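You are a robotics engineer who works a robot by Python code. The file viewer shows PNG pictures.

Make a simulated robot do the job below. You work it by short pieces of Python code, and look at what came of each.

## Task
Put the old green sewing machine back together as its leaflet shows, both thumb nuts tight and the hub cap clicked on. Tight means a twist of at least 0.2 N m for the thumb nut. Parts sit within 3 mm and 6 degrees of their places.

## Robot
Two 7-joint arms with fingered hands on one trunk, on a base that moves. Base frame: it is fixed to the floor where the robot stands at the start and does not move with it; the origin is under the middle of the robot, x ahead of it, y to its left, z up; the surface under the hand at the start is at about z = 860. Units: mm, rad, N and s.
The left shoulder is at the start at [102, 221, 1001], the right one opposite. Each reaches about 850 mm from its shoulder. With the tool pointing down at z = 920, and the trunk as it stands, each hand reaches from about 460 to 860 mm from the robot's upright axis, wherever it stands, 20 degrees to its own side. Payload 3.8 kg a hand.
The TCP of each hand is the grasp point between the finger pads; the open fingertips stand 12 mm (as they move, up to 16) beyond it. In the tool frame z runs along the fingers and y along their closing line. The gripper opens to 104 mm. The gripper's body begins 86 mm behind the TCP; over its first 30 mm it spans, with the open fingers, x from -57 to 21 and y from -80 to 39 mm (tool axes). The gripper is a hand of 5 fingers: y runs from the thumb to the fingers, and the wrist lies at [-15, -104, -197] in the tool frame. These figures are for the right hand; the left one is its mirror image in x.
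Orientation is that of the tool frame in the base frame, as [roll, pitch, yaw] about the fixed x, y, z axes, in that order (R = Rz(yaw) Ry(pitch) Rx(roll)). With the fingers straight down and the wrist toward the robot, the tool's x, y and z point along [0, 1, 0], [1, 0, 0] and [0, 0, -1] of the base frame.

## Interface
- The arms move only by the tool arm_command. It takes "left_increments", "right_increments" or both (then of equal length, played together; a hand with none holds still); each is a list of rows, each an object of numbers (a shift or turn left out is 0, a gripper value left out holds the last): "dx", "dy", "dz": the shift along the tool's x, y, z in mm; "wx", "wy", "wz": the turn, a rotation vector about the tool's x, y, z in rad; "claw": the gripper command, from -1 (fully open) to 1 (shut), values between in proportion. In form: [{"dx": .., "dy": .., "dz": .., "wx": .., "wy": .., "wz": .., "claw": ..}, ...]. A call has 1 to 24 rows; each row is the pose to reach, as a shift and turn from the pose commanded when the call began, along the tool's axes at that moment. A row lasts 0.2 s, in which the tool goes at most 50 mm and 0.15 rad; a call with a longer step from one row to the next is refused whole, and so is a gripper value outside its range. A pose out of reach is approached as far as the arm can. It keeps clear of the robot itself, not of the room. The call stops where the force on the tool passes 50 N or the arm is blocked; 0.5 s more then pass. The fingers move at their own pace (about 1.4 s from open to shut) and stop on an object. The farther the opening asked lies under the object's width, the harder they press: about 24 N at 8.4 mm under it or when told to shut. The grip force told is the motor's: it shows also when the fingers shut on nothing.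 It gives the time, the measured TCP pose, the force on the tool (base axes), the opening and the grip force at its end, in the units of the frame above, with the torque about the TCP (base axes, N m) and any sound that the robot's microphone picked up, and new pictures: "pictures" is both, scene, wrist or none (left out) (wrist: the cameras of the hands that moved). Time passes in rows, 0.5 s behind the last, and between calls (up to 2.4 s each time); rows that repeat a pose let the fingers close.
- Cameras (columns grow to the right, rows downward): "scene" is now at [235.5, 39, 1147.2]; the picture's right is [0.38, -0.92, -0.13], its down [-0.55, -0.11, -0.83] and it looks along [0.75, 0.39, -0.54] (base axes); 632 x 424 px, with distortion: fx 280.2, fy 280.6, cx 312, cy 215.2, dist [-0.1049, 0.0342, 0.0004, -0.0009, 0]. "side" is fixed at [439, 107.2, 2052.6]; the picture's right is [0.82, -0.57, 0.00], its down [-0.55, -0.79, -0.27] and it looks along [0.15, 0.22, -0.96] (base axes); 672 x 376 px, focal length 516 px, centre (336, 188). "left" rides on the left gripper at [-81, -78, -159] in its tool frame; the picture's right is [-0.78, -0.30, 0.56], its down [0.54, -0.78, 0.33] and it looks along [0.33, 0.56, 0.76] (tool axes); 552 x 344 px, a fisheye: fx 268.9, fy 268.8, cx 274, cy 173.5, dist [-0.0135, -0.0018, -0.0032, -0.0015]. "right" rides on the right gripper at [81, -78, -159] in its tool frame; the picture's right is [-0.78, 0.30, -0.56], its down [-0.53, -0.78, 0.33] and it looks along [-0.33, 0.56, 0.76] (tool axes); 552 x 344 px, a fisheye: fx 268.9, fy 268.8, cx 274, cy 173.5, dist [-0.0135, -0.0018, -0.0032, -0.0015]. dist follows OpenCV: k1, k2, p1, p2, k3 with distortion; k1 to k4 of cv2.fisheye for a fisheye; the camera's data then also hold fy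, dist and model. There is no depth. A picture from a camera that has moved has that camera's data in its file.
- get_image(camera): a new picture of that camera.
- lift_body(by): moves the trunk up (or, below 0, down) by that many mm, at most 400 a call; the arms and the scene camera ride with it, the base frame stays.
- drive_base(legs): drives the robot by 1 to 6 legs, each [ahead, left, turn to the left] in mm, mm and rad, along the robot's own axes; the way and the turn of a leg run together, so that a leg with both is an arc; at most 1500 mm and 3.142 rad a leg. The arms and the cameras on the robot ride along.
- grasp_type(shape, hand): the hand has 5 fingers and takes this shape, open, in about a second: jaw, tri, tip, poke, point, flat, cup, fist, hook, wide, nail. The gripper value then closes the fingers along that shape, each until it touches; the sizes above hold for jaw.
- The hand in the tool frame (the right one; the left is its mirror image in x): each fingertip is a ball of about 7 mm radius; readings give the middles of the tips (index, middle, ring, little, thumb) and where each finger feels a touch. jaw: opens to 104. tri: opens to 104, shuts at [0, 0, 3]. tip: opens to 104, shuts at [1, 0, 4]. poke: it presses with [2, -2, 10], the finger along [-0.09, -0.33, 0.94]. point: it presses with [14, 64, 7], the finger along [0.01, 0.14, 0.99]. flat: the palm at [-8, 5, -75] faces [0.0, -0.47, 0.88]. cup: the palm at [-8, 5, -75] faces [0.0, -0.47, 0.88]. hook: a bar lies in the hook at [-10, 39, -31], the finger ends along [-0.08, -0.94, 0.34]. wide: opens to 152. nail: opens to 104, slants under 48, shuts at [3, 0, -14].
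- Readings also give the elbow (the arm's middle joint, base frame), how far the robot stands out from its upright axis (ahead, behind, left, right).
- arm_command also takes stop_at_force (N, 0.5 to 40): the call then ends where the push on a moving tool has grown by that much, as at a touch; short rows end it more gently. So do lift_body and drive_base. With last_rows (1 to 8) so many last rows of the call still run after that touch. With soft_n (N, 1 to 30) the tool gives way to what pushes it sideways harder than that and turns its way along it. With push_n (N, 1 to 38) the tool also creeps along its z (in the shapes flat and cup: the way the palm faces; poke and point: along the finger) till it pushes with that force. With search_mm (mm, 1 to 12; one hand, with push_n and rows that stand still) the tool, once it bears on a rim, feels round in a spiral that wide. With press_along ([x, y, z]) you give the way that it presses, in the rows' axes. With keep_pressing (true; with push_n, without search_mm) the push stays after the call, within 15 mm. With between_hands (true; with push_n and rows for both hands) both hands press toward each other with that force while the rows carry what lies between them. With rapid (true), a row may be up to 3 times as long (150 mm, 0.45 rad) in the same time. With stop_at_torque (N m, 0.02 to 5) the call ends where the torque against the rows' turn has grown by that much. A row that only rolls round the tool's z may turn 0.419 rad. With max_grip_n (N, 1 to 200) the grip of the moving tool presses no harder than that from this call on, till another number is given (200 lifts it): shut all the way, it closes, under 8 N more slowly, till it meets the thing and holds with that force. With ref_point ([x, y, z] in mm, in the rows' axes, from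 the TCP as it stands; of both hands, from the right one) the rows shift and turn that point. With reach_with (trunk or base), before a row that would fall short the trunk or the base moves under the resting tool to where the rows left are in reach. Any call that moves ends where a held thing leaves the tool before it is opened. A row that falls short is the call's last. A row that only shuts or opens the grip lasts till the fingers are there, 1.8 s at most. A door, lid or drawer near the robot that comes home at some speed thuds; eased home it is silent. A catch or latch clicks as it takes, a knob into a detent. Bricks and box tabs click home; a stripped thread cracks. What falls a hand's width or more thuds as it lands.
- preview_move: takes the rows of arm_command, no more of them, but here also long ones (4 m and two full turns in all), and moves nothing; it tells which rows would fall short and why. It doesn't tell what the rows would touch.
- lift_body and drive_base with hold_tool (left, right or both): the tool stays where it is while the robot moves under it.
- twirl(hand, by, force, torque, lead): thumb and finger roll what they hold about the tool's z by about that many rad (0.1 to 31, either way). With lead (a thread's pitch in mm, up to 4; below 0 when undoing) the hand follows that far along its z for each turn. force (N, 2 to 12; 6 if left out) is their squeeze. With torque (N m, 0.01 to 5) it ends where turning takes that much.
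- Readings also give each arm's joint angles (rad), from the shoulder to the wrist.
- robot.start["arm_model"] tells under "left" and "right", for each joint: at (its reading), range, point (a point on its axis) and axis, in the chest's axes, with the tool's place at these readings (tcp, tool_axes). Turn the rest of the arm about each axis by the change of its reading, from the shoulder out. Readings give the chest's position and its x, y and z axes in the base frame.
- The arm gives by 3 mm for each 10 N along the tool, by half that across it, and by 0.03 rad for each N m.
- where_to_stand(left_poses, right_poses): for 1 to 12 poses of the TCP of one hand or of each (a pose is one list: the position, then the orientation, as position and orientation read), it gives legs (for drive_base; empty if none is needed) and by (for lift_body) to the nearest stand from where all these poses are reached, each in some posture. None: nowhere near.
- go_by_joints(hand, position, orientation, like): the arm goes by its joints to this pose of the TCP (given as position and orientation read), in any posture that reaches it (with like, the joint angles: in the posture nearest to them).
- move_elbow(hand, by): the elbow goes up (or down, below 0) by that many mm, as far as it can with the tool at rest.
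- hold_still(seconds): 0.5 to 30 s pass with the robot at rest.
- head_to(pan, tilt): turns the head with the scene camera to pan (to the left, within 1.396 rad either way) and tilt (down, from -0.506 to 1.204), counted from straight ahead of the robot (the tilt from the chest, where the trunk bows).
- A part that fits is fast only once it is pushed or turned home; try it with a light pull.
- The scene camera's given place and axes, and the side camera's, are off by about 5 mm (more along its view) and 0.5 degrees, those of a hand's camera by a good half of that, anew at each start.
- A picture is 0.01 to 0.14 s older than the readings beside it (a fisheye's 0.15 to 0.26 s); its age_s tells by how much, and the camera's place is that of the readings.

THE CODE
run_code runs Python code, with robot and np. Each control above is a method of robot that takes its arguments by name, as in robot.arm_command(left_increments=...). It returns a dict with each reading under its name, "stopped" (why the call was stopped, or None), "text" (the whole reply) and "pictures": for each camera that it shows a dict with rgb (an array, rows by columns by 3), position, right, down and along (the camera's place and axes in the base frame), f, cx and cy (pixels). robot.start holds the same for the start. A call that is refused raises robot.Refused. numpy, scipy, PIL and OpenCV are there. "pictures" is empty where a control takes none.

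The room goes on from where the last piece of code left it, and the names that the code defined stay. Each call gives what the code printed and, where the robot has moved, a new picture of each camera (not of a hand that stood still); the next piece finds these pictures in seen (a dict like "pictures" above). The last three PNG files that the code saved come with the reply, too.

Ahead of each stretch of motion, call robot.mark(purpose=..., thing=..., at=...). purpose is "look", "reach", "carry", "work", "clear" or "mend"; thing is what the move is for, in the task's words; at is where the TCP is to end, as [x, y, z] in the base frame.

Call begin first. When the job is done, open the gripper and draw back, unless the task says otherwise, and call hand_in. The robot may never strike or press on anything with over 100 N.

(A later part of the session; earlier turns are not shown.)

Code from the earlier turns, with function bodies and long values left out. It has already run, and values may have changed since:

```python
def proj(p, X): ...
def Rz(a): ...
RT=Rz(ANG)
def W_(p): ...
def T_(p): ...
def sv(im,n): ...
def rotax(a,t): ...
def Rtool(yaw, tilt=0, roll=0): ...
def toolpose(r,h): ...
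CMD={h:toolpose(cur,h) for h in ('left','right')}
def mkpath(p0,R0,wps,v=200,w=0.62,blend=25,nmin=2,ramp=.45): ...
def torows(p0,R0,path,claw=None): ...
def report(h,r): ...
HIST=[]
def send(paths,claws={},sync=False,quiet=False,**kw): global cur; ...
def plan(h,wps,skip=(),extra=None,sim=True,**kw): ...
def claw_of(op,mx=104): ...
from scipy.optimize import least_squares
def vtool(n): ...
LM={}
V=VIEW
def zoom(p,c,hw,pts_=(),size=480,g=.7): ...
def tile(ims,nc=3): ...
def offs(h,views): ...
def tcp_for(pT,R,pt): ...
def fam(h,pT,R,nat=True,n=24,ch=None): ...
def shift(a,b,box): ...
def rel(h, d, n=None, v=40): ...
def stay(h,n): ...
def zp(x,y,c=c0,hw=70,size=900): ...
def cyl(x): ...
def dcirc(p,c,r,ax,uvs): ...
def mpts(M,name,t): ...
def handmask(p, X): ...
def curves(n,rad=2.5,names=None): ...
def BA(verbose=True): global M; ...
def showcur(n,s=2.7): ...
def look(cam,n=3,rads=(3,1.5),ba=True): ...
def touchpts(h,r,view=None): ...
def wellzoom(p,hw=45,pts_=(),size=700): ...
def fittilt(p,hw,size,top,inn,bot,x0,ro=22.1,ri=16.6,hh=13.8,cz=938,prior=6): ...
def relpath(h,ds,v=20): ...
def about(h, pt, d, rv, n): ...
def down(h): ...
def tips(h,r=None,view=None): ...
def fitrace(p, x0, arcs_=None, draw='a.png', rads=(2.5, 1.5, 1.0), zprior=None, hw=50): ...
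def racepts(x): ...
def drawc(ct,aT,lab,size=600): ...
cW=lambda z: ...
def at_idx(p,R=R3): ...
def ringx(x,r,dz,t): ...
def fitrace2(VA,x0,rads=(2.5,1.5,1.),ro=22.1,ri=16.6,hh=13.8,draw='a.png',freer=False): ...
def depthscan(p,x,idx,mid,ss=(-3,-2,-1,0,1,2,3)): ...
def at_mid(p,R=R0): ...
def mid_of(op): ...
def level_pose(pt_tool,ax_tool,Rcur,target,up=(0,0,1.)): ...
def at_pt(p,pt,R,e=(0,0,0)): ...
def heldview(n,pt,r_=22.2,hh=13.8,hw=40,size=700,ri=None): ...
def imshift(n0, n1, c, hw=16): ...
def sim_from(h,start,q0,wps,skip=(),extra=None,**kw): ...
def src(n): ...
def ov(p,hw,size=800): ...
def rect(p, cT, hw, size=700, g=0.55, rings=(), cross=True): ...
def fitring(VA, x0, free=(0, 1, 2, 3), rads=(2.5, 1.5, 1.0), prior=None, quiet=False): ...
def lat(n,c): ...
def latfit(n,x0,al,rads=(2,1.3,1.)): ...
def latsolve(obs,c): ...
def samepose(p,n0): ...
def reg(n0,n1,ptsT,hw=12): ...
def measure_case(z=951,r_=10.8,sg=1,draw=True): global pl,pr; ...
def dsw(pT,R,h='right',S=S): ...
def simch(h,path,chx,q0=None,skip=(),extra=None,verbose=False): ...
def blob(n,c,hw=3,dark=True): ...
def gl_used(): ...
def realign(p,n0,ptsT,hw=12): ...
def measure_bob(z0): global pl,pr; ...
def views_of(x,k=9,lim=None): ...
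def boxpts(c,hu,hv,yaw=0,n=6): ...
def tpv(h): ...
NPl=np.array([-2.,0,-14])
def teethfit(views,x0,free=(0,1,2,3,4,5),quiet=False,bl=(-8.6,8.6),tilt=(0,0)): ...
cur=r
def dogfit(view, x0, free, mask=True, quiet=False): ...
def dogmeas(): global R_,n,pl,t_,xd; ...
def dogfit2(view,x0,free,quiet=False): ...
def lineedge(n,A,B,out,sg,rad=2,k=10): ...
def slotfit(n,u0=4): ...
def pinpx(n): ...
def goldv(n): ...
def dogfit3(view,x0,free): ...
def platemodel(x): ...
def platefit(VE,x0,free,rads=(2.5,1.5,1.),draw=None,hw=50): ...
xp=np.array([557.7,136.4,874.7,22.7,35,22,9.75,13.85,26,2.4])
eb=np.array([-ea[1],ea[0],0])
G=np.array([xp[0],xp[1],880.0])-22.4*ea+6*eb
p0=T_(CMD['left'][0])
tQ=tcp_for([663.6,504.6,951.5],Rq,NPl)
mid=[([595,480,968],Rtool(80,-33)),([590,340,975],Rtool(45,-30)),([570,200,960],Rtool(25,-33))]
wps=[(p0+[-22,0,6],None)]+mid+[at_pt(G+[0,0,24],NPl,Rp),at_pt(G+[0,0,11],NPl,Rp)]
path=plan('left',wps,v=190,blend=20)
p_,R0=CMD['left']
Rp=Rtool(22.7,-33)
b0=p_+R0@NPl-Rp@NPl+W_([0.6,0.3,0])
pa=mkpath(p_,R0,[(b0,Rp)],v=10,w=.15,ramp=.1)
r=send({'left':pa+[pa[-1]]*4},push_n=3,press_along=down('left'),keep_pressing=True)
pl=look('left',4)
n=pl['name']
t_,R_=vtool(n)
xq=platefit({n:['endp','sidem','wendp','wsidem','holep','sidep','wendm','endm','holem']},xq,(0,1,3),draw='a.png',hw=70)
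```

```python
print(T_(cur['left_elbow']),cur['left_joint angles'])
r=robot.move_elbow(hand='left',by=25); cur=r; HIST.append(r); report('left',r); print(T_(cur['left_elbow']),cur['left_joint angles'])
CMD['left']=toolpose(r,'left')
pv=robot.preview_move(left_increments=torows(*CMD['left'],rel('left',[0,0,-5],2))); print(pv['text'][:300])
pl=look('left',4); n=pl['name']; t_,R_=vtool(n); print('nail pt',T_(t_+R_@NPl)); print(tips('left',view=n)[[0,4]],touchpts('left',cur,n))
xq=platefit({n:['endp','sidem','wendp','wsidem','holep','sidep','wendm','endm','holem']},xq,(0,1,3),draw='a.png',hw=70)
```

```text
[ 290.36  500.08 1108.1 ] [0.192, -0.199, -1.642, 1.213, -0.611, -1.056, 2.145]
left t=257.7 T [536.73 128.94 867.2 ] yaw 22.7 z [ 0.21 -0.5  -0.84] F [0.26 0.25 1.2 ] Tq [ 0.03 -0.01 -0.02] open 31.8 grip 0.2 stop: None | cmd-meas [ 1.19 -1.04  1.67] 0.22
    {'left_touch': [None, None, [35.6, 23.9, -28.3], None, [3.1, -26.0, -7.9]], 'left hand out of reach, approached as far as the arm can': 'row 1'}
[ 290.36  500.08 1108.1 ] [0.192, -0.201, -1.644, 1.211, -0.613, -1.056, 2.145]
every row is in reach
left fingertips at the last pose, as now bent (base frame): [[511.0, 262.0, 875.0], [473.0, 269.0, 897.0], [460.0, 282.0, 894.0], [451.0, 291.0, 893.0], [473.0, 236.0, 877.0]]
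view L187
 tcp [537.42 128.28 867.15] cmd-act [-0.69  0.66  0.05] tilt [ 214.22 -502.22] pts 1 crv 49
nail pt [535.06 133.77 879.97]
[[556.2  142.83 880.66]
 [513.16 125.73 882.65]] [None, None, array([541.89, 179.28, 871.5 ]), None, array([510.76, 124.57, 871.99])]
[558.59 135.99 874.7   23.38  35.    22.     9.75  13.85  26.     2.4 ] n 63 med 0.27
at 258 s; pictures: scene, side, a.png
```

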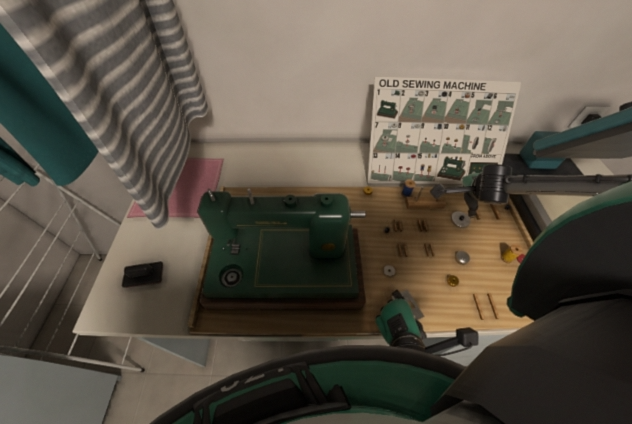

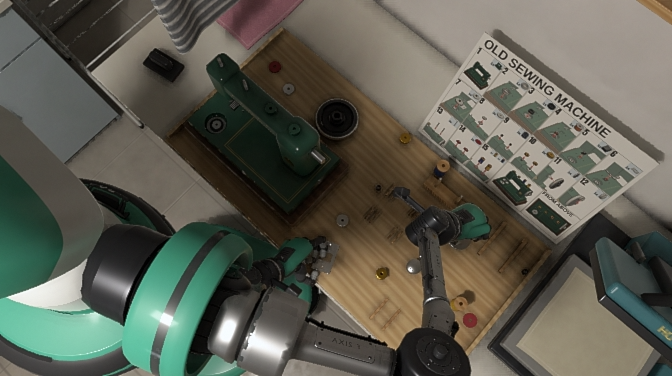

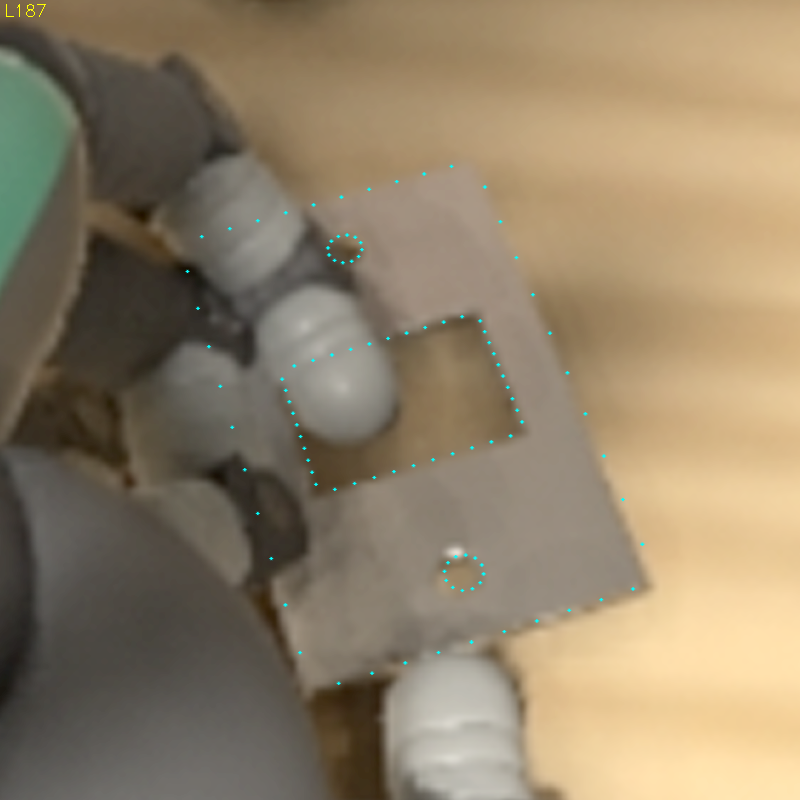

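```python
p_,R0=CMD['left']; Rp=Rtool(22.7,-31.3)
b0=p_+R0@NPl-Rp@NPl
pa=mkpath(p_,R0,[(b0,Rp)],v=10,w=.15,ramp=.1)
r=send({'left':pa+[pa[-1]]*3},push_n=3,press_along=down('left'),keep_pressing=True); CMD['left']=pa[-1]
print(touchpts('left',cur))
if r.get('left_touch') and (r['left_touch'][0] or r['left_touch'][4]):
    r=send({'left':stay('left',4)},{'left':1},push_n=3,press_along=down('left'),max_grip_n=5); CMD['left']=pa[-1]
pl=look('left',4); n=pl['name']; t_,R_=vtool(n); print('nail pt',T_(t_+R_@NPl)); print(tips('left',view=n)[[0,4]],touchpts('left',cur,n))
xq=platefit({n:['endp','sidem','wendp','wsidem','holep','sidep','wendm','endm','holem']},xq,(0,1,3),draw='a.png',hw=70)
```

```text
left t=258.4 T [536.68 129.16 866.9 ] yaw 22.7 z [ 0.21 -0.5  -0.84] F [0.67 0.26 1.7 ] Tq [ 0.06 -0.02  0.01] open 31.7 grip 0.1 stop: None | cmd-meas [-0.14  0.12  0.13] 1.36
    {'left_still pressing with': 3, 'left_touch': [[2.5, 31.7, -11.0], None, [35.4, 24.0, -28.4], None, None], 'left hand out of reach, approached as far as the arm can': "row 1 (row 1: the arm would meet the robot's body; short by 0.0 mm and 0.0 rad)", "left joints allow a turn about the tool's z of": [1.396, 0.0]}
[array([563.59, 148.26, 874.84]), None, array([542.2 , 179.52, 871.74]), None, None]
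left t=260.5 T [538.17 127.18 866.4 ] yaw 22.6 z [ 0.21 -0.5  -0.84] F [-1.03  0.44  4.2 ] Tq [ 0.03 -0.02 -0.04] open 19.7 grip 4.5 stop: None | cmd-meas [-1.64  2.1   0.63] 1.65
    {'left_mean force': [-1.36, 0.06, 3.62], 'left_touch': [[2.1, 11.5, -7.9], None, None, None, [0.3, -13.9, -7.0]], 'right_mean force': [-0.34, 0.17, -0.26], "left joints allow a turn about the tool's z of": [1.396, 0.0]}
view L188
 tcp [536.97 128.29 866.99] cmd-act [-0.44  0.99  0.04] tilt [ 210.45 -500.42] pts 1 crv 50
nail pt [534.67 133.75 879.83]
[[550.67 140.33 881.  ]
 [517.   127.28 880.57]] [array([545.24, 138.31, 872.5 ]), None, None, None, array([522.58, 126.67, 872.69])]
[558.34 136.08 874.7   22.68  35.    22.     9.75  13.85  26.     2.4 ] n 61 med 0.46
at 261 s; pictures: scene, left, side, a.png
```

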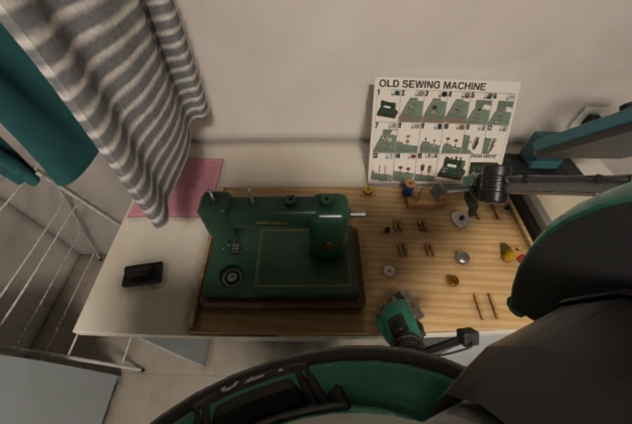

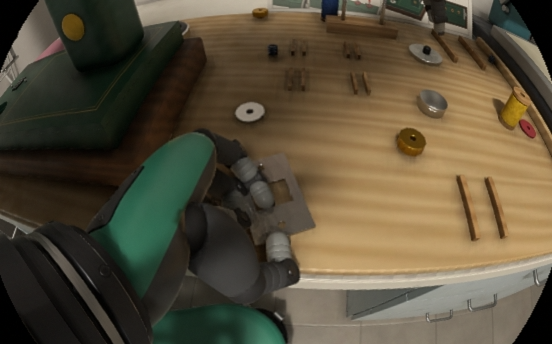

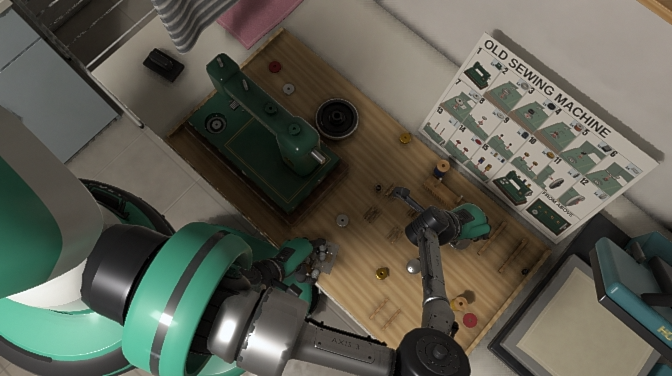

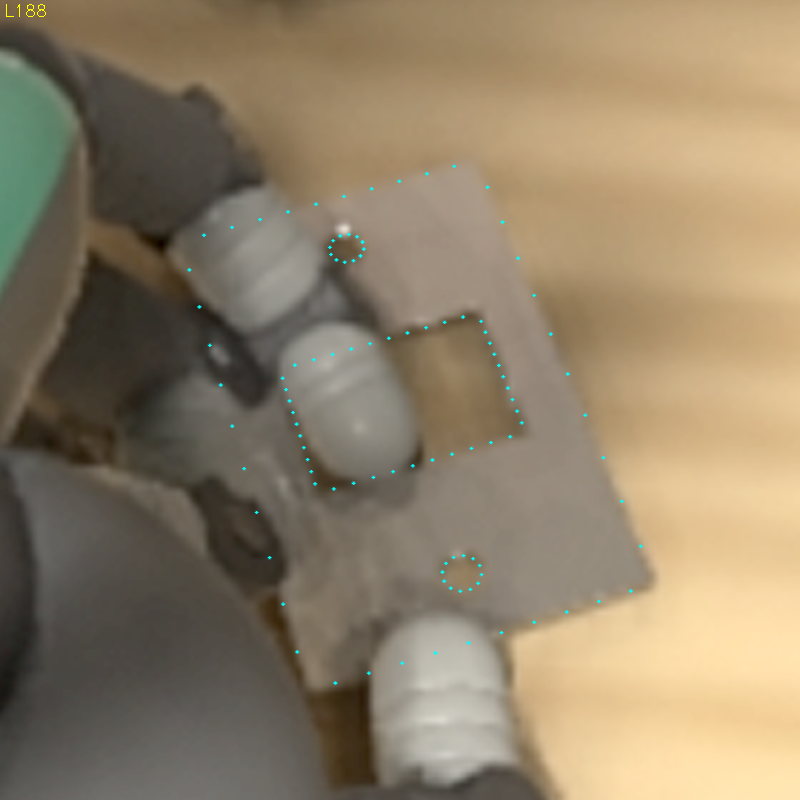

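```python
Lpick=n; CMD['left']=(t_+[0,0,-1.5],R_)
robot.mark(purpose='carry',thing='needle plate',at=[float(x) for x in W_(tQ)])
pa=relpath('left',[[0,0,13]],v=35)
r=send({'left':pa})
if not r['stopped']: CMD['left']=pa[-1]
pl=look('left',4); n=pl['name']; t_,R_=vtool(n); print('nail pt',T_(t_+R_@NPl)); print(tips('left',view=n)[[0,4]],touchpts('left',cur,n))
ppx=proj(V[Lpick],W_(xq[:3]))
sv(tile([zoom(V[k],ppx,60,[],800) for k in (Lpick,n)],2),'a.png')
```

```text
left t=261.6 T [536.94 127.15 878.9 ] yaw 22.6 z [ 0.21 -0.5  -0.84] F [ 0.22  0.05 -1.1 ] Tq [ 0.03  0.   -0.04] open 19.2 grip 3.5 stop: None | cmd-meas [ 0.04  1.14 -0.41] 0.2
    {'left_touch': [[1.5, 11.8, -8.4], None, None, None, [1.2, -13.9, -7.8]], "left joints allow a turn about the tool's z of": [1.571, 0.0]}
view L189
 tcp [537.08 128.13 879.11] cmd-act [-0.11  0.16 -0.62] tilt [ 208.6  -499.67] pts 1 crv 49
nail pt [534.81 133.57 891.97]
[[550.76 139.26 891.83]
 [517.91 125.78 893.71]] [array([545.73, 138.05, 885.36]), None, None, None, array([522.24, 127.59, 885.03])]
at 262 s; pictures: scene, left, side, a.png
```

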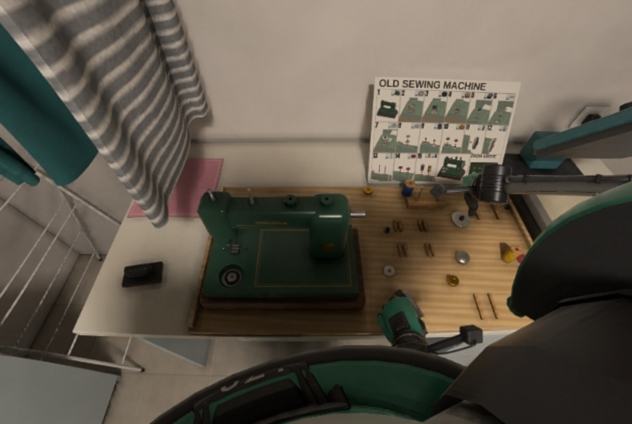

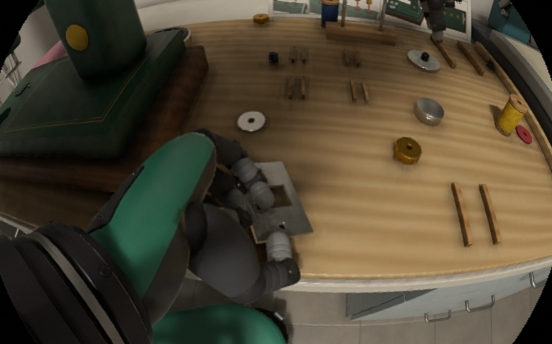

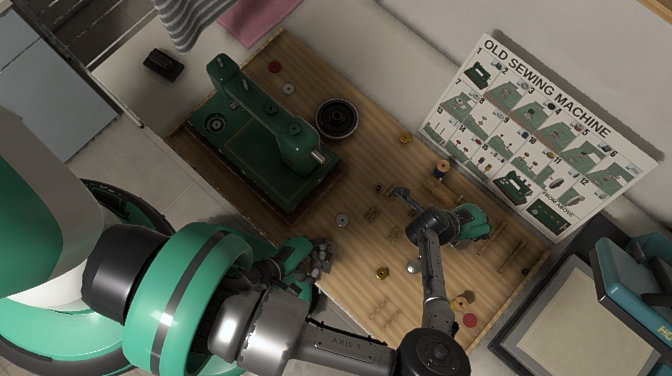

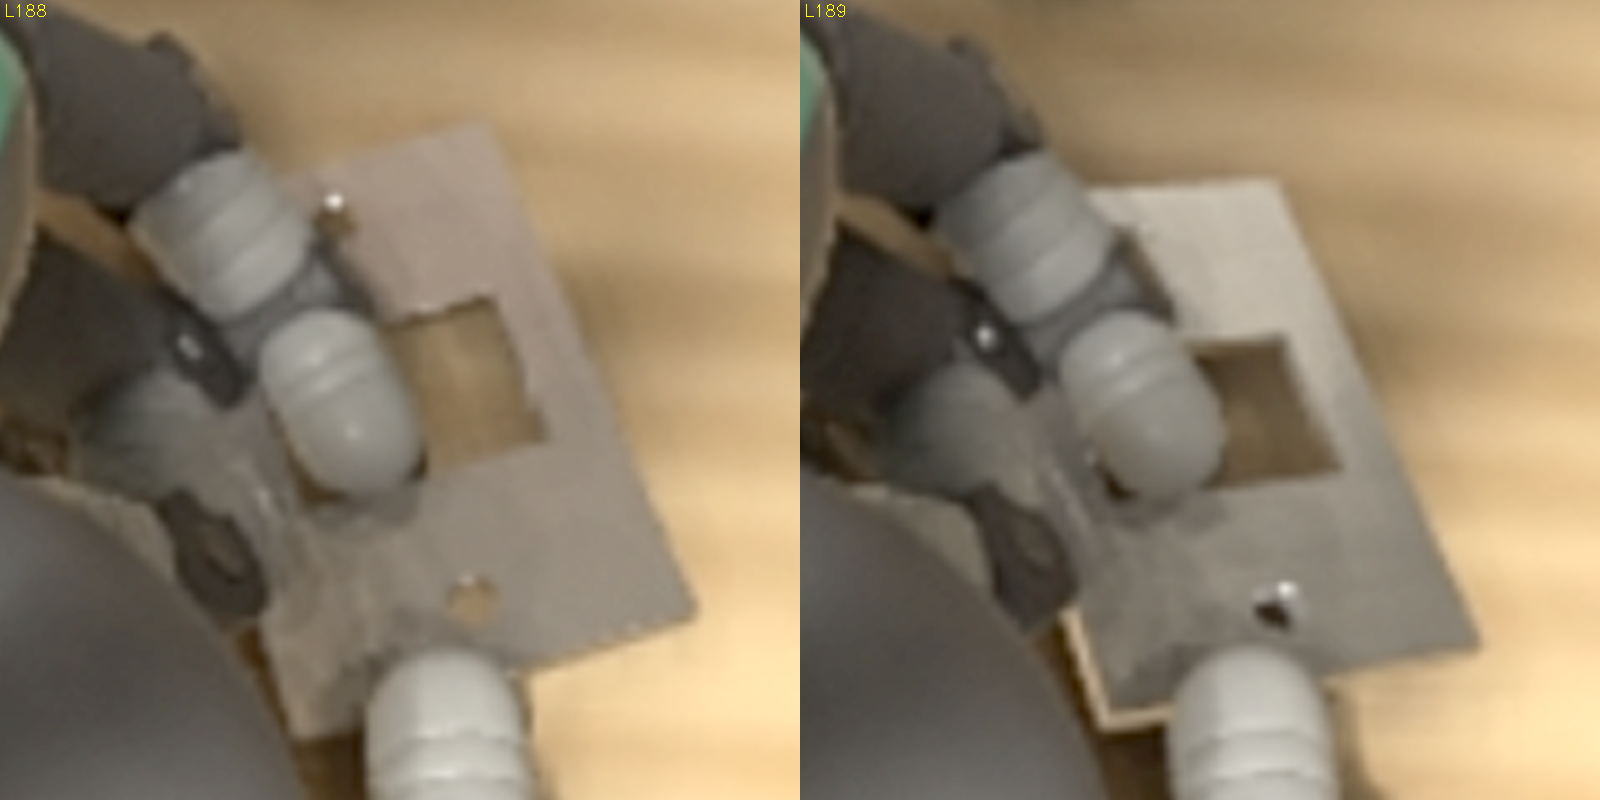

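```python
def plate3(x,dz=0):
    # x: u,v,z(top centre),yaw,pitch (about the long axis, +eb side up),roll (+ea end up)
    E=platemodel([0,0,0,0,35,22,9.75,13.85,26,2.4]); Rm=Rz(np.radians(x[3]))@rotax([0,1,0],-np.radians(x[5]))@rotax([1,0,0],np.radians(x[4]))
    return {k:(np.array(x[:3])+(X+[0,0,dz])@Rm.T,o@Rm.T) for k,(X,o) in E.items()}
def platecorner(x,loc):
    Rm=Rz(np.radians(x[3]))@rotax([0,1,0],-np.radians(x[5]))@rotax([1,0,0],np.radians(x[4])); return np.array(x[:3])+np.array(loc,float)@Rm.T
def platepts(n,pix,loc,x0,free=range(6),prior=None):
    x0=np.array(x0,float); free=list(free)
    def f(y):
        x=x0.copy(); x[free]=y; e=(proj(V[n],platecorner(x,loc)@RT.T)-pix).ravel()
        return np.r_[e,prior(x)] if prior else e
    so=least_squares(f,x0[free]); x=x0.copy(); x[free]=so.x; print(x.round(2),np.abs(so.fun).round(1)); return x
z2p=lambda q,c,hw,size,ox=0:(np.array(q,float)-[ox,0]+.5)/size*2*hw+np.round(c).astype(int)-hw-.5
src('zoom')
loc=[[35,-22,0],[-35,-22,0],[9.75,-13.85,0],[-9.75,-13.85,0],[-26,0,0],[-35,22,0]]
pix0=z2p([[482,118],[700,617],[496,297],[548,438],[473,598],[296,738]],ppx,60,800)
pix1=z2p([[1274,177],[1481,648],[1283,335],[1341,466],[1277,610],[1113,712]],ppx,60,800,800)
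x0_=platepts('L188',pix0,loc,[558.3,136.1,874.9,22.7,0,0])
x1_=platepts('L189',pix1,loc,[558.3,136.1,884,22.7,20,0])
print(platecorner(x1_,[[a,b,0] for a in (-35,35) for b in (-22,22)]))
```

```text
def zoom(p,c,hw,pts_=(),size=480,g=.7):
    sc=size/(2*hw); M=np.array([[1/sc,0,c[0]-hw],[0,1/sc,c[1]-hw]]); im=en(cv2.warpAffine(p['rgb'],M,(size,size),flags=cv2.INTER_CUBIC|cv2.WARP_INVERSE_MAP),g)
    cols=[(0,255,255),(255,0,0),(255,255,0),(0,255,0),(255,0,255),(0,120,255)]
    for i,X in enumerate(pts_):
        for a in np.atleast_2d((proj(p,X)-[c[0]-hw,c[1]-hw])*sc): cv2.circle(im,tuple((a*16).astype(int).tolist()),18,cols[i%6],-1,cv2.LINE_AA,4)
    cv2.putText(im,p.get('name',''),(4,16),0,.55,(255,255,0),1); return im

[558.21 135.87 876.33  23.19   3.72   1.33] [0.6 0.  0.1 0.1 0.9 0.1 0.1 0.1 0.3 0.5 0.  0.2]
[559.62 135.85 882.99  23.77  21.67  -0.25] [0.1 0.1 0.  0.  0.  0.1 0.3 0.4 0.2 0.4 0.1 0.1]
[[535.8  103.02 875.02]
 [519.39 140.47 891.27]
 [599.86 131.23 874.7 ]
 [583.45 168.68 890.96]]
at 262 s; pictures: none, as the robot has not moved
```

```python
def plateR(x): return RT@Rz(np.radians(x[3]))@rotax([0,1,0],-np.radians(x[5]))@rotax([1,0,0],np.radians(x[4]))
def intool(n,x): t,R=vtool(n); return R.T@(W_(x[:3])-t),R.T@plateR(x)
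a0,A0=intool('L188',[558.3,136.1,874.9,22.9,0,0]); a1,A1=intool('L189',x1_)
for e_ in (-36,-11):
    f=lambda y:(a0+A0@[e_,y[0],y[1]])-(a1+A1@[e_,y[0],y[1]]); so=least_squares(f,[6,0]); print(e_,so.x,so.fun,'tool',a0+A0@[e_,*so.x])
print([ (k,[HIST[k]['left_touch'][i] for i in (0,4)]) for k in (-2,-1)])
p_,R0=CMD['left']
pa=mkpath(p_,R0,[(p_+[0,0,-11.5],R0),(p_+W_(-6.5*eb)+[0,0,-11.5],R0),(p_+W_(-6.5*eb)+[0,0,-15],R0)],v=20,blend=1,ramp=.2)
print(robot.preview_move(left_increments=torows(*CMD['left'],pa))['text'][:300])
```

```text
-36 [ 9.82 -5.02] [ 0.   -0.93  0.04] tool [  5.73 -13.36  -7.2 ]
-11 [10.16 -4.1 ] [ 0.   -0.93  0.04] tool [ 5.62 11.64 -8.18]
[(-2, [[2.1, 11.5, -7.9], [0.3, -13.9, -7.0]]), (-1, [[1.5, 11.8, -8.4], [1.2, -13.9, -7.8]])]
left hand would fall short: row 4, 5, 6, 7 (row 4: the arm would meet the robot's body; short by 3.0 mm and 0.0 rad; the last pose is in reach with the trunk moved by -50.0 mm; with reach_with the robot looks for a place from which the rows are in reach)
left fingertips at the last pose, as now bent
at 262 s; pictures: scene, side
```

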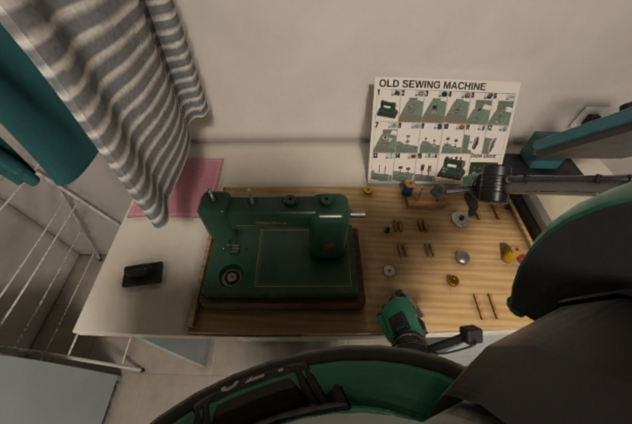

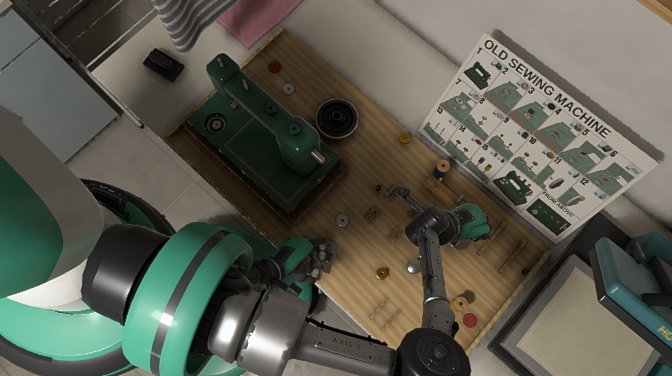

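```python
robot.mark(purpose='mend',thing='needle plate',at=[float(x) for x in pa[-1][0]])
r=robot.lift_body(by=-60,hold_tool='both'); cur=r; HIST.append(r); print(r['stopped'],r['chest position'])
for h in ('left','right'): report(h,r)
print(T_(cur['left_elbow']),T_(cur['right_elbow']))
pl=look('left',4); n=pl['name']; t_,R_=vtool(n); print('nail pt',T_(t_+R_@NPl))
p_,R0=CMD['left']
pa=mkpath(p_,R0,[(p_+[0,0,-11.5],R0),(p_+W_(-6.5*eb)+[0,0,-11.5],R0),(p_+W_(-6.5*eb)+[0,0,-16],R0)],v=20,blend=1,ramp=.2)
print(robot.preview_move(left_increments=torows(*CMD['left'],pa))['text'][:300])
sv(tile([zoom(V[k],ppx,60,[],800) for k in ('L189',n)],2),'a.png')
```

```text
None [171.5, 390.6, 1324.8]
left t=263.6 T [537.01 128.37 879.6 ] yaw 22.6 z [ 0.21 -0.5  -0.84] F [-0.22 -0.05 -1.2 ] Tq [ 0.01 -0.    0.05] open 19.4 grip 2.9 stop: None | cmd-meas [-0.03 -0.07 -1.11] 0.2
    {'left_touch': [[2.3, 12.3, -7.5], None, None, None, [0.6, -12.9, -8.4]]}
right t=263.6 T [791.28 -60.9  934.9 ] yaw -10.5 z [-0.06 -0.34 -0.94] F [ 0.46  1.13 -0.3 ] Tq [-0.   -0.02  0.  ] open 25.9 grip 0.1 stop: None | cmd-meas [ 4.88 -0.17 -1.41] 0.51
    {'left_touch': [[2.3, 12.3, -7.5], None, None, None, [0.6, -12.9, -8.4]]}
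[ 292.01  509.14 1046.5 ] [ 480.21 -120.64 1335.9 ]
view L190
 tcp [537.22 127.97 879.52] cmd-act [-0.24  0.32 -1.03] tilt [ 208.66 -499.89] pts 1 crv 50
nail pt [534.95 133.42 892.37]
every row is in reach
left fingertips at the last pose, as now bent (base frame): [[511.0, 253.0, 876.0], [475.0, 267.0, 904.0], [464.0, 281.0, 902.0], [456.0, 290.0, 900.0], [481.0, 233.0, 878.0]]
at 264 s; pictures: scene, side, a.png
```

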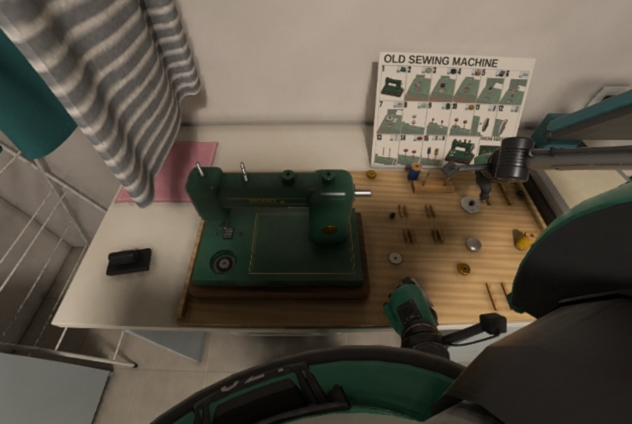

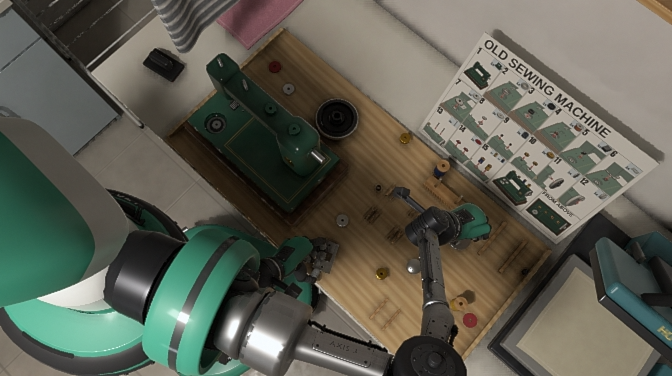

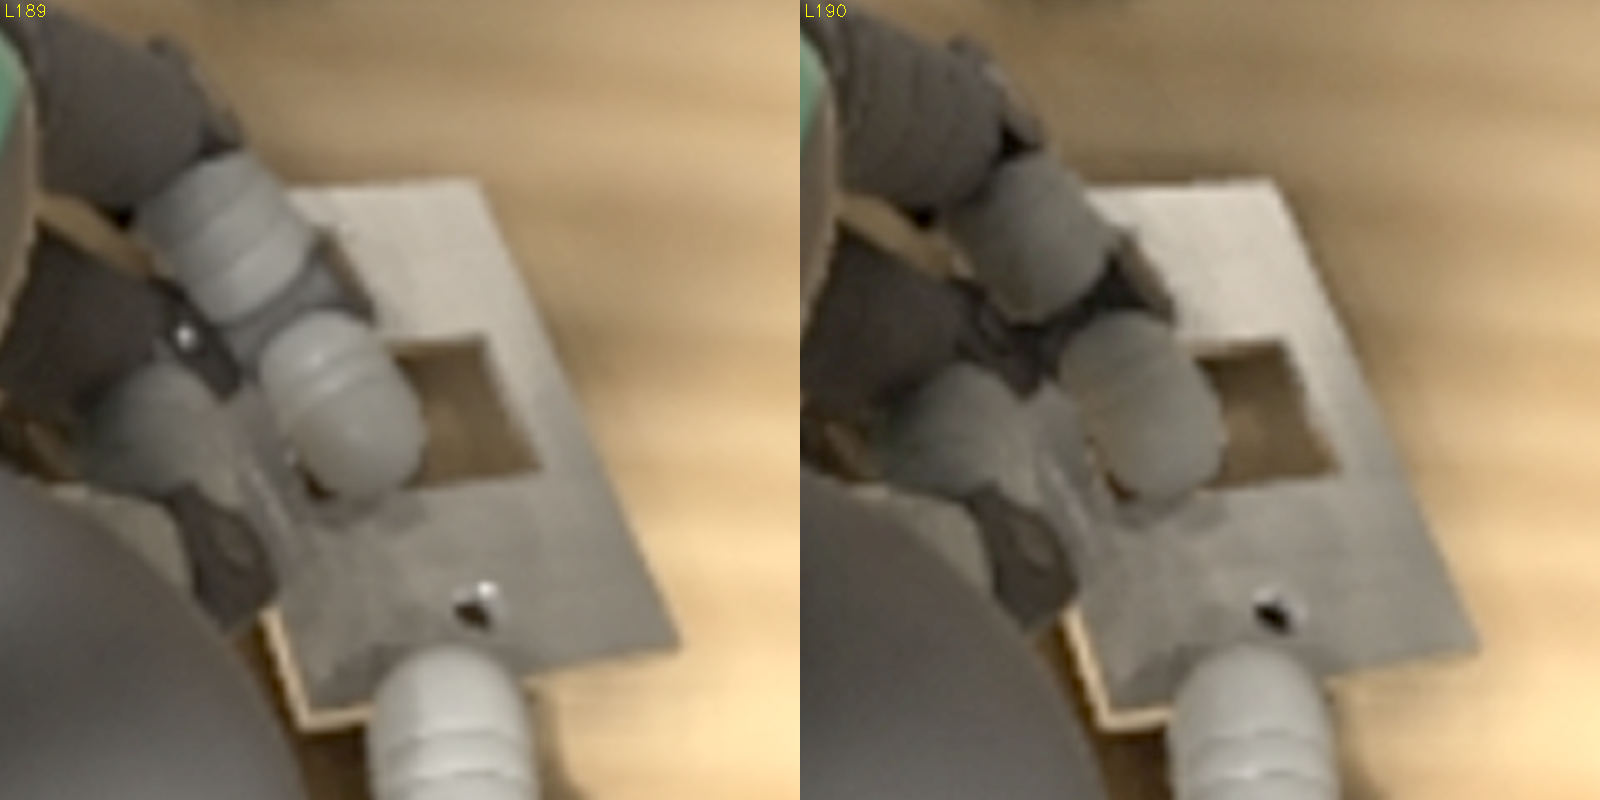

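```python
p_,R0=CMD['left']
pa=relpath('left',[[0,0,-10.8]],v=25)
r=send({'left':pa}); CMD['left']=pa[-1]
Rp=Rtool(22.8,-32); p_,R0=CMD['left']; b0=p_+R0@NPl-Rp@NPl
pb=mkpath(p_,R0,[(b0+W_(-6.2*eb)+[0,0,0.3],Rp)],v=20,ramp=.2)
r=send({'left':[CMD['left']]*2+pb},{'left':claw_of(28)}); CMD['left']=pb[-1]
pl=look('left',4); n=pl['name']; t_,R_=vtool(n); print('nail pt',T_(t_+R_@NPl)); print(tips('left',view=n)[[0,4]],touchpts('left',cur,n))
xq=platefit({n:['endp','sidem','wendp','wsidem','wendm','endm','holem']},[558.3,136.1,874.8,22.9,*xp[4:]],(0,1,3),draw='a.png',hw=70)
NC=np.array([[1.8,12,-8],[0.8,-13.5,-7.6]])
ea=np.array([np.cos(np.radians(xq[3])),np.sin(np.radians(xq[3])),0]); eb=np.array([-ea[1],ea[0],0])
print([((T_(t_+R_@c)-xq[:3])@ea,(T_(t_+R_@c)-xq[:3])@eb,T_(t_+R_@c)[2]) for c in NC])
```

```text
left t=264.6 T [539.02 128.63 868.1 ] yaw 22.5 z [ 0.21 -0.5  -0.84] F [ 0.28 -0.58 -0.6 ] Tq [ 0.    0.01 -0.01] open 19.2 grip 3.0 stop: None | cmd-meas [-2.04 -0.34 -0.41] 0.19
    {'left_touch': [[1.6, 12.0, -8.4], None, None, None, [1.5, -12.7, -5.8]], "left joints allow a turn about the tool's z of": [3.142, 0.0]}
left t=266.7 T [538.36 123.04 869.  ] yaw 22.6 z [ 0.2  -0.49 -0.85] F [-0.23  0.77  1.2 ] Tq [ 0.02 -0.    0.02] open 26.9 grip 0.0 stop: None | cmd-meas [ 0.92 -0.28 -1.1 ] 0.32
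    {"left joints allow a turn about the tool's z of": [2.967, 0.0]}
view L191
 tcp [539.16 122.99 868.49] cmd-act [ 0.13 -0.23 -0.59] tilt [ 201.39 -488.7 ] pts 1 crv 49
nail pt [537.   128.26 881.43]
[[556.14 136.14 880.61]
 [517.07 119.96 883.6 ]] []
[559.2  135.72 874.8   24.1   35.    22.     9.75  13.85  26.     2.4 ] n 52 med 0.21
[(np.float64(-11.334548276415866), np.float64(2.018255139531817), np.float64(874.2897975762821)), (np.float64(-36.852306340675234), np.float64(1.5903235871942518), np.float64(874.5560642855015))]
at 267 s; pictures: scene, left, side, a.png
```

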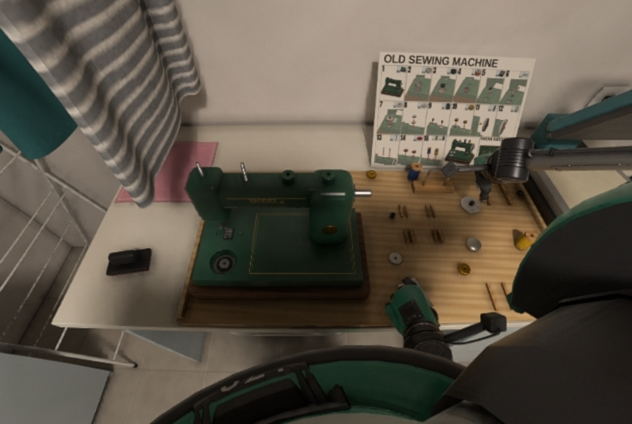

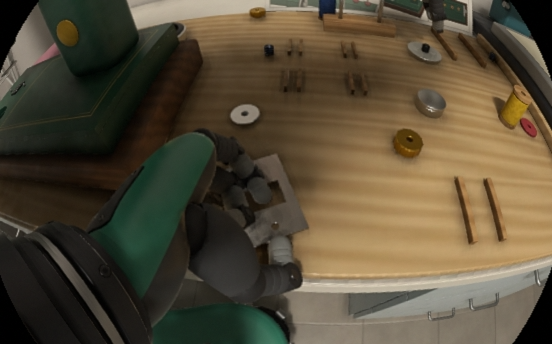

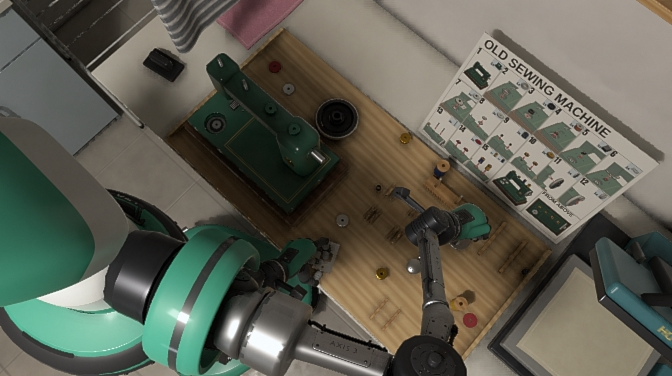

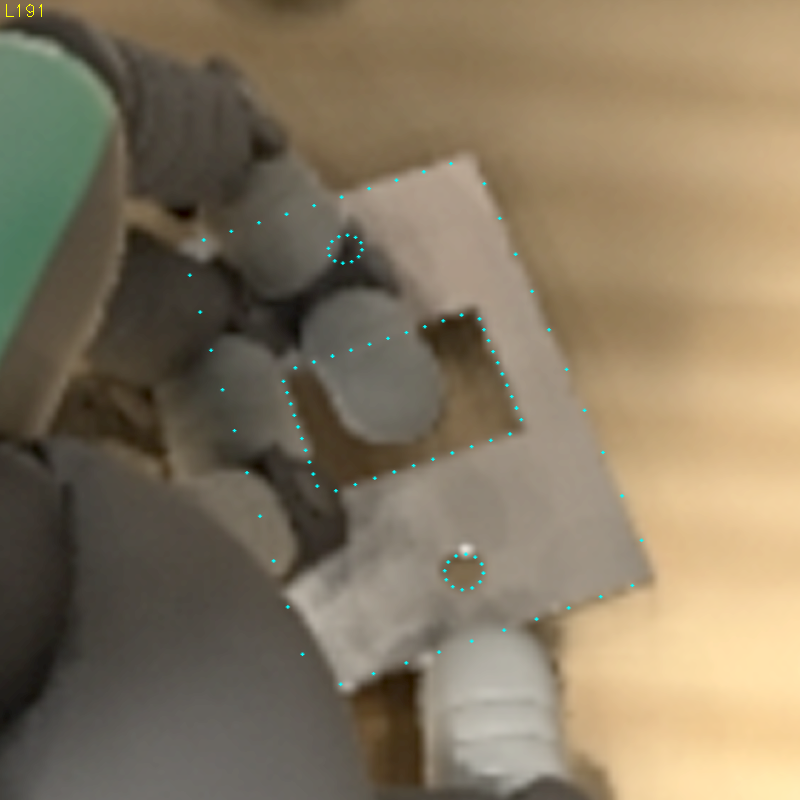

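```python
pa=rel('left',-2.0*eb+1.2*ea,2)
r=send({'left':pa}); CMD['left']=pa[-1]
r=send({'left':stay('left',4)},push_n=3,press_along=down('left'),keep_pressing=True); CMD['left']=pa[-1]
def platecheck(names=('endp','sidem','wendp','wsidem','wendm','endm','holem')):
    global pl,n,t_,R_,xq,ea,eb
    pl=look('left',4); n=pl['name']; t_,R_=vtool(n); print('nail pt',T_(t_+R_@NPl)); print(tips('left',view=n)[[0,4]],touchpts('left',cur,n))
    xq=platefit({n:list(names)},xq,(0,1,3),draw='a.png',hw=70)
    ea=np.array([np.cos(np.radians(xq[3])),np.sin(np.radians(xq[3])),0]); eb=np.array([-ea[1],ea[0],0])
    print([np.round([(T_(t_+R_@c)-xq[:3])@ea,(T_(t_+R_@c)-xq[:3])@eb,T_(t_+R_@c)[2]],2) for c in NC])
platecheck()
```

```text
left t=267.3 T [539.67 122.94 868.8 ] yaw 22.6 z [ 0.2  -0.49 -0.85] F [-0.09 -0.39  0.  ] Tq [ 0.    0.   -0.01] open 26.9 grip 0.1 stop: None | cmd-meas [ 1.52 -1.53 -0.9 ] 0.32
    {"left joints allow a turn about the tool's z of": [2.967, 0.0]}
left t=268.3 T [540.46 122.35 867.  ] yaw 22.8 z [ 0.2  -0.49 -0.85] F [-0.91  0.51  4.3 ] Tq [ 0.04 -0.04  0.  ] open 27.6 grip 0.0 stop: None | cmd-meas [ 0.73 -0.94  0.9 ] 0.16
    {'left_mean force': [-0.36, 0.38, 2.1], 'left_still pressing with': 3, 'left_touch': [[3.0, 24.5, -8.6], None, None, None, [1.8, -24.3, -7.2]], 'right_mean force': [-0.07, 0.3, 0.04], "left joints allow a turn about the tool's z of": [2.967, 0.0]}
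view L192
 tcp [540.27 122.65 866.91] cmd-act [ 0.92 -1.23  0.99] tilt [ 203.61 -488.23] pts 1 crv 48
nail pt [538.08 127.92 879.85]
[[557.13 136.27 879.98]
 [518.15 119.58 881.99]] [array([560.13, 138.67, 872.59]), None, None, None, array([515.8 , 118.17, 872.1 ])]
[559.29 136.01 874.8   24.21  35.    22.     9.75  13.85  26.     2.4 ] n 53 med 0.23
[array([-10.68,   1.06, 872.74]), array([-36.2 ,   0.65, 872.96])]
at 268 s; pictures: scene, side, a.png
```

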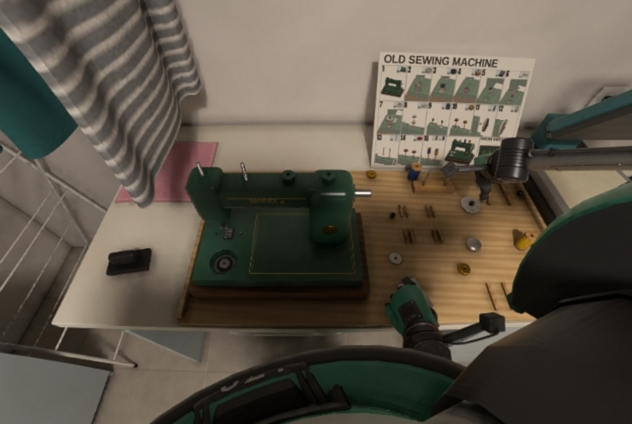

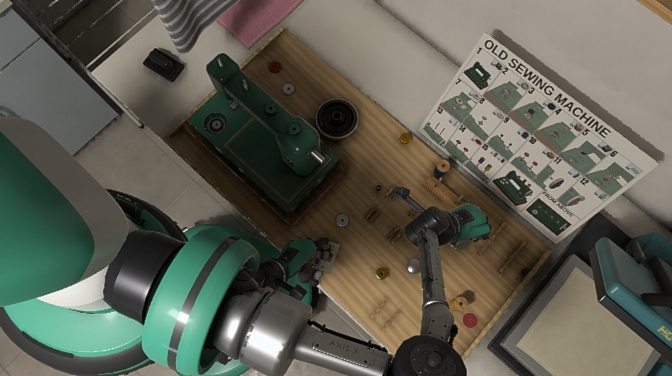

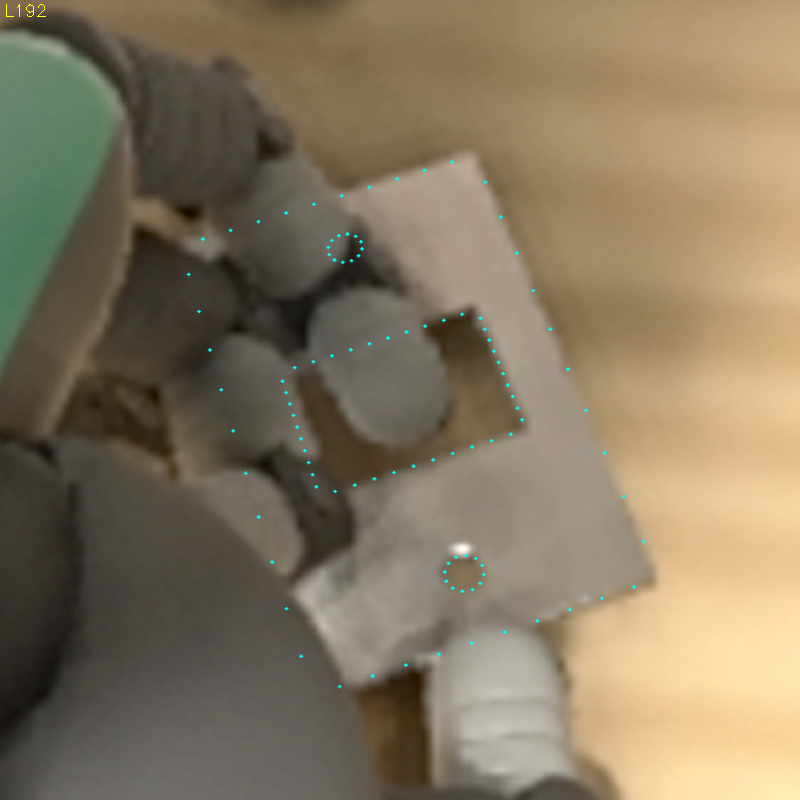

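```python
C0=CMD['left']
r=send({'left':stay('left',4)},{'left':1},push_n=3,press_along=down('left'),max_grip_n=8); CMD['left']=C0
platecheck(); Lpick=n
CMD['left']=(t_+W_([0.3,-0.4,-1.5]),C0[1])
robot.mark(purpose='carry',thing='needle plate',at=[float(x) for x in W_(tQ)])
pa=relpath('left',[[0,0,13]],v=35)
r=send({'left':pa})
if not r['stopped']: CMD['left']=pa[-1]
pl=look('left',4); n=pl['name']; t_,R_=vtool(n); print('nail pt',T_(t_+R_@NPl)); print(touchpts('left',cur,n))
ppx=proj(V[Lpick],W_(xq[:3]))
sv(tile([zoom(V[k],ppx,60,[],800) for k in (Lpick,n)],2),'a.png')
```

```text
left t=269.6 T [540.42 122.16 867.3 ] yaw 22.8 z [ 0.2  -0.49 -0.85] F [-0.68  1.08  3.9 ] Tq [ 0.01 -0.01  0.  ] open 19.2 grip 7.6 stop: None | cmd-meas [ 0.78 -0.74  0.6 ] 0.1
    {'left_mean force': [-0.48, 0.05, 3.39], 'left_touch': [[2.4, 11.6, -8.8], None, None, None, [0.9, -13.3, -7.0]], 'right_mean force': [0.27, 0.1, -0.03], "left joints allow a turn about the tool's z of": [2.967, 0.0]}
view L193
 tcp [540.19 122.21 866.91] cmd-act [ 1.01 -0.8   0.99] tilt [ 204.31 -487.77] pts 1 crv 47
nail pt [537.98 127.48 879.85]
[[554.4  132.8  879.45]
 [520.02 120.4  880.89]] [array([548.3 , 132.87, 873.11]), None, None, None, array([526.19, 121.19, 872.38])]
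[559.05 135.83 874.8   24.06  35.    22.     9.75  13.85  26.     2.4 ] n 47 med 0.27
[array([-10.64,   0.74, 872.75]), array([-36.16,   0.27, 872.94])]
left t=270.6 T [539.57 122.96 878.9 ] yaw 22.7 z [ 0.2  -0.49 -0.85] F [-0.62 -0.47 -0.2 ] Tq [-0.02  0.01 -0.01] open 18.6 grip 3.3 stop: None | cmd-meas [ 0.91 -1.15 -0.49] 0.29
    {'left_touch': [[1.4, 12.5, -7.4], None, None, None, [1.1, -13.2, -6.6]], "left joints allow a turn about the tool's z of": [3.142, 0.0]}
view L194
 tcp [539.76 121.81 877.54] cmd-act [0.73 0.   0.87] tilt [ 201.23 -488.15] pts 0 crv 50
nail pt [537.6  127.08 890.49]
[array([549.33, 131.35, 883.05]), None, None, None, array([525.89, 120.79, 882.62])]
at 271 s; pictures: scene, left, side, a.png
```

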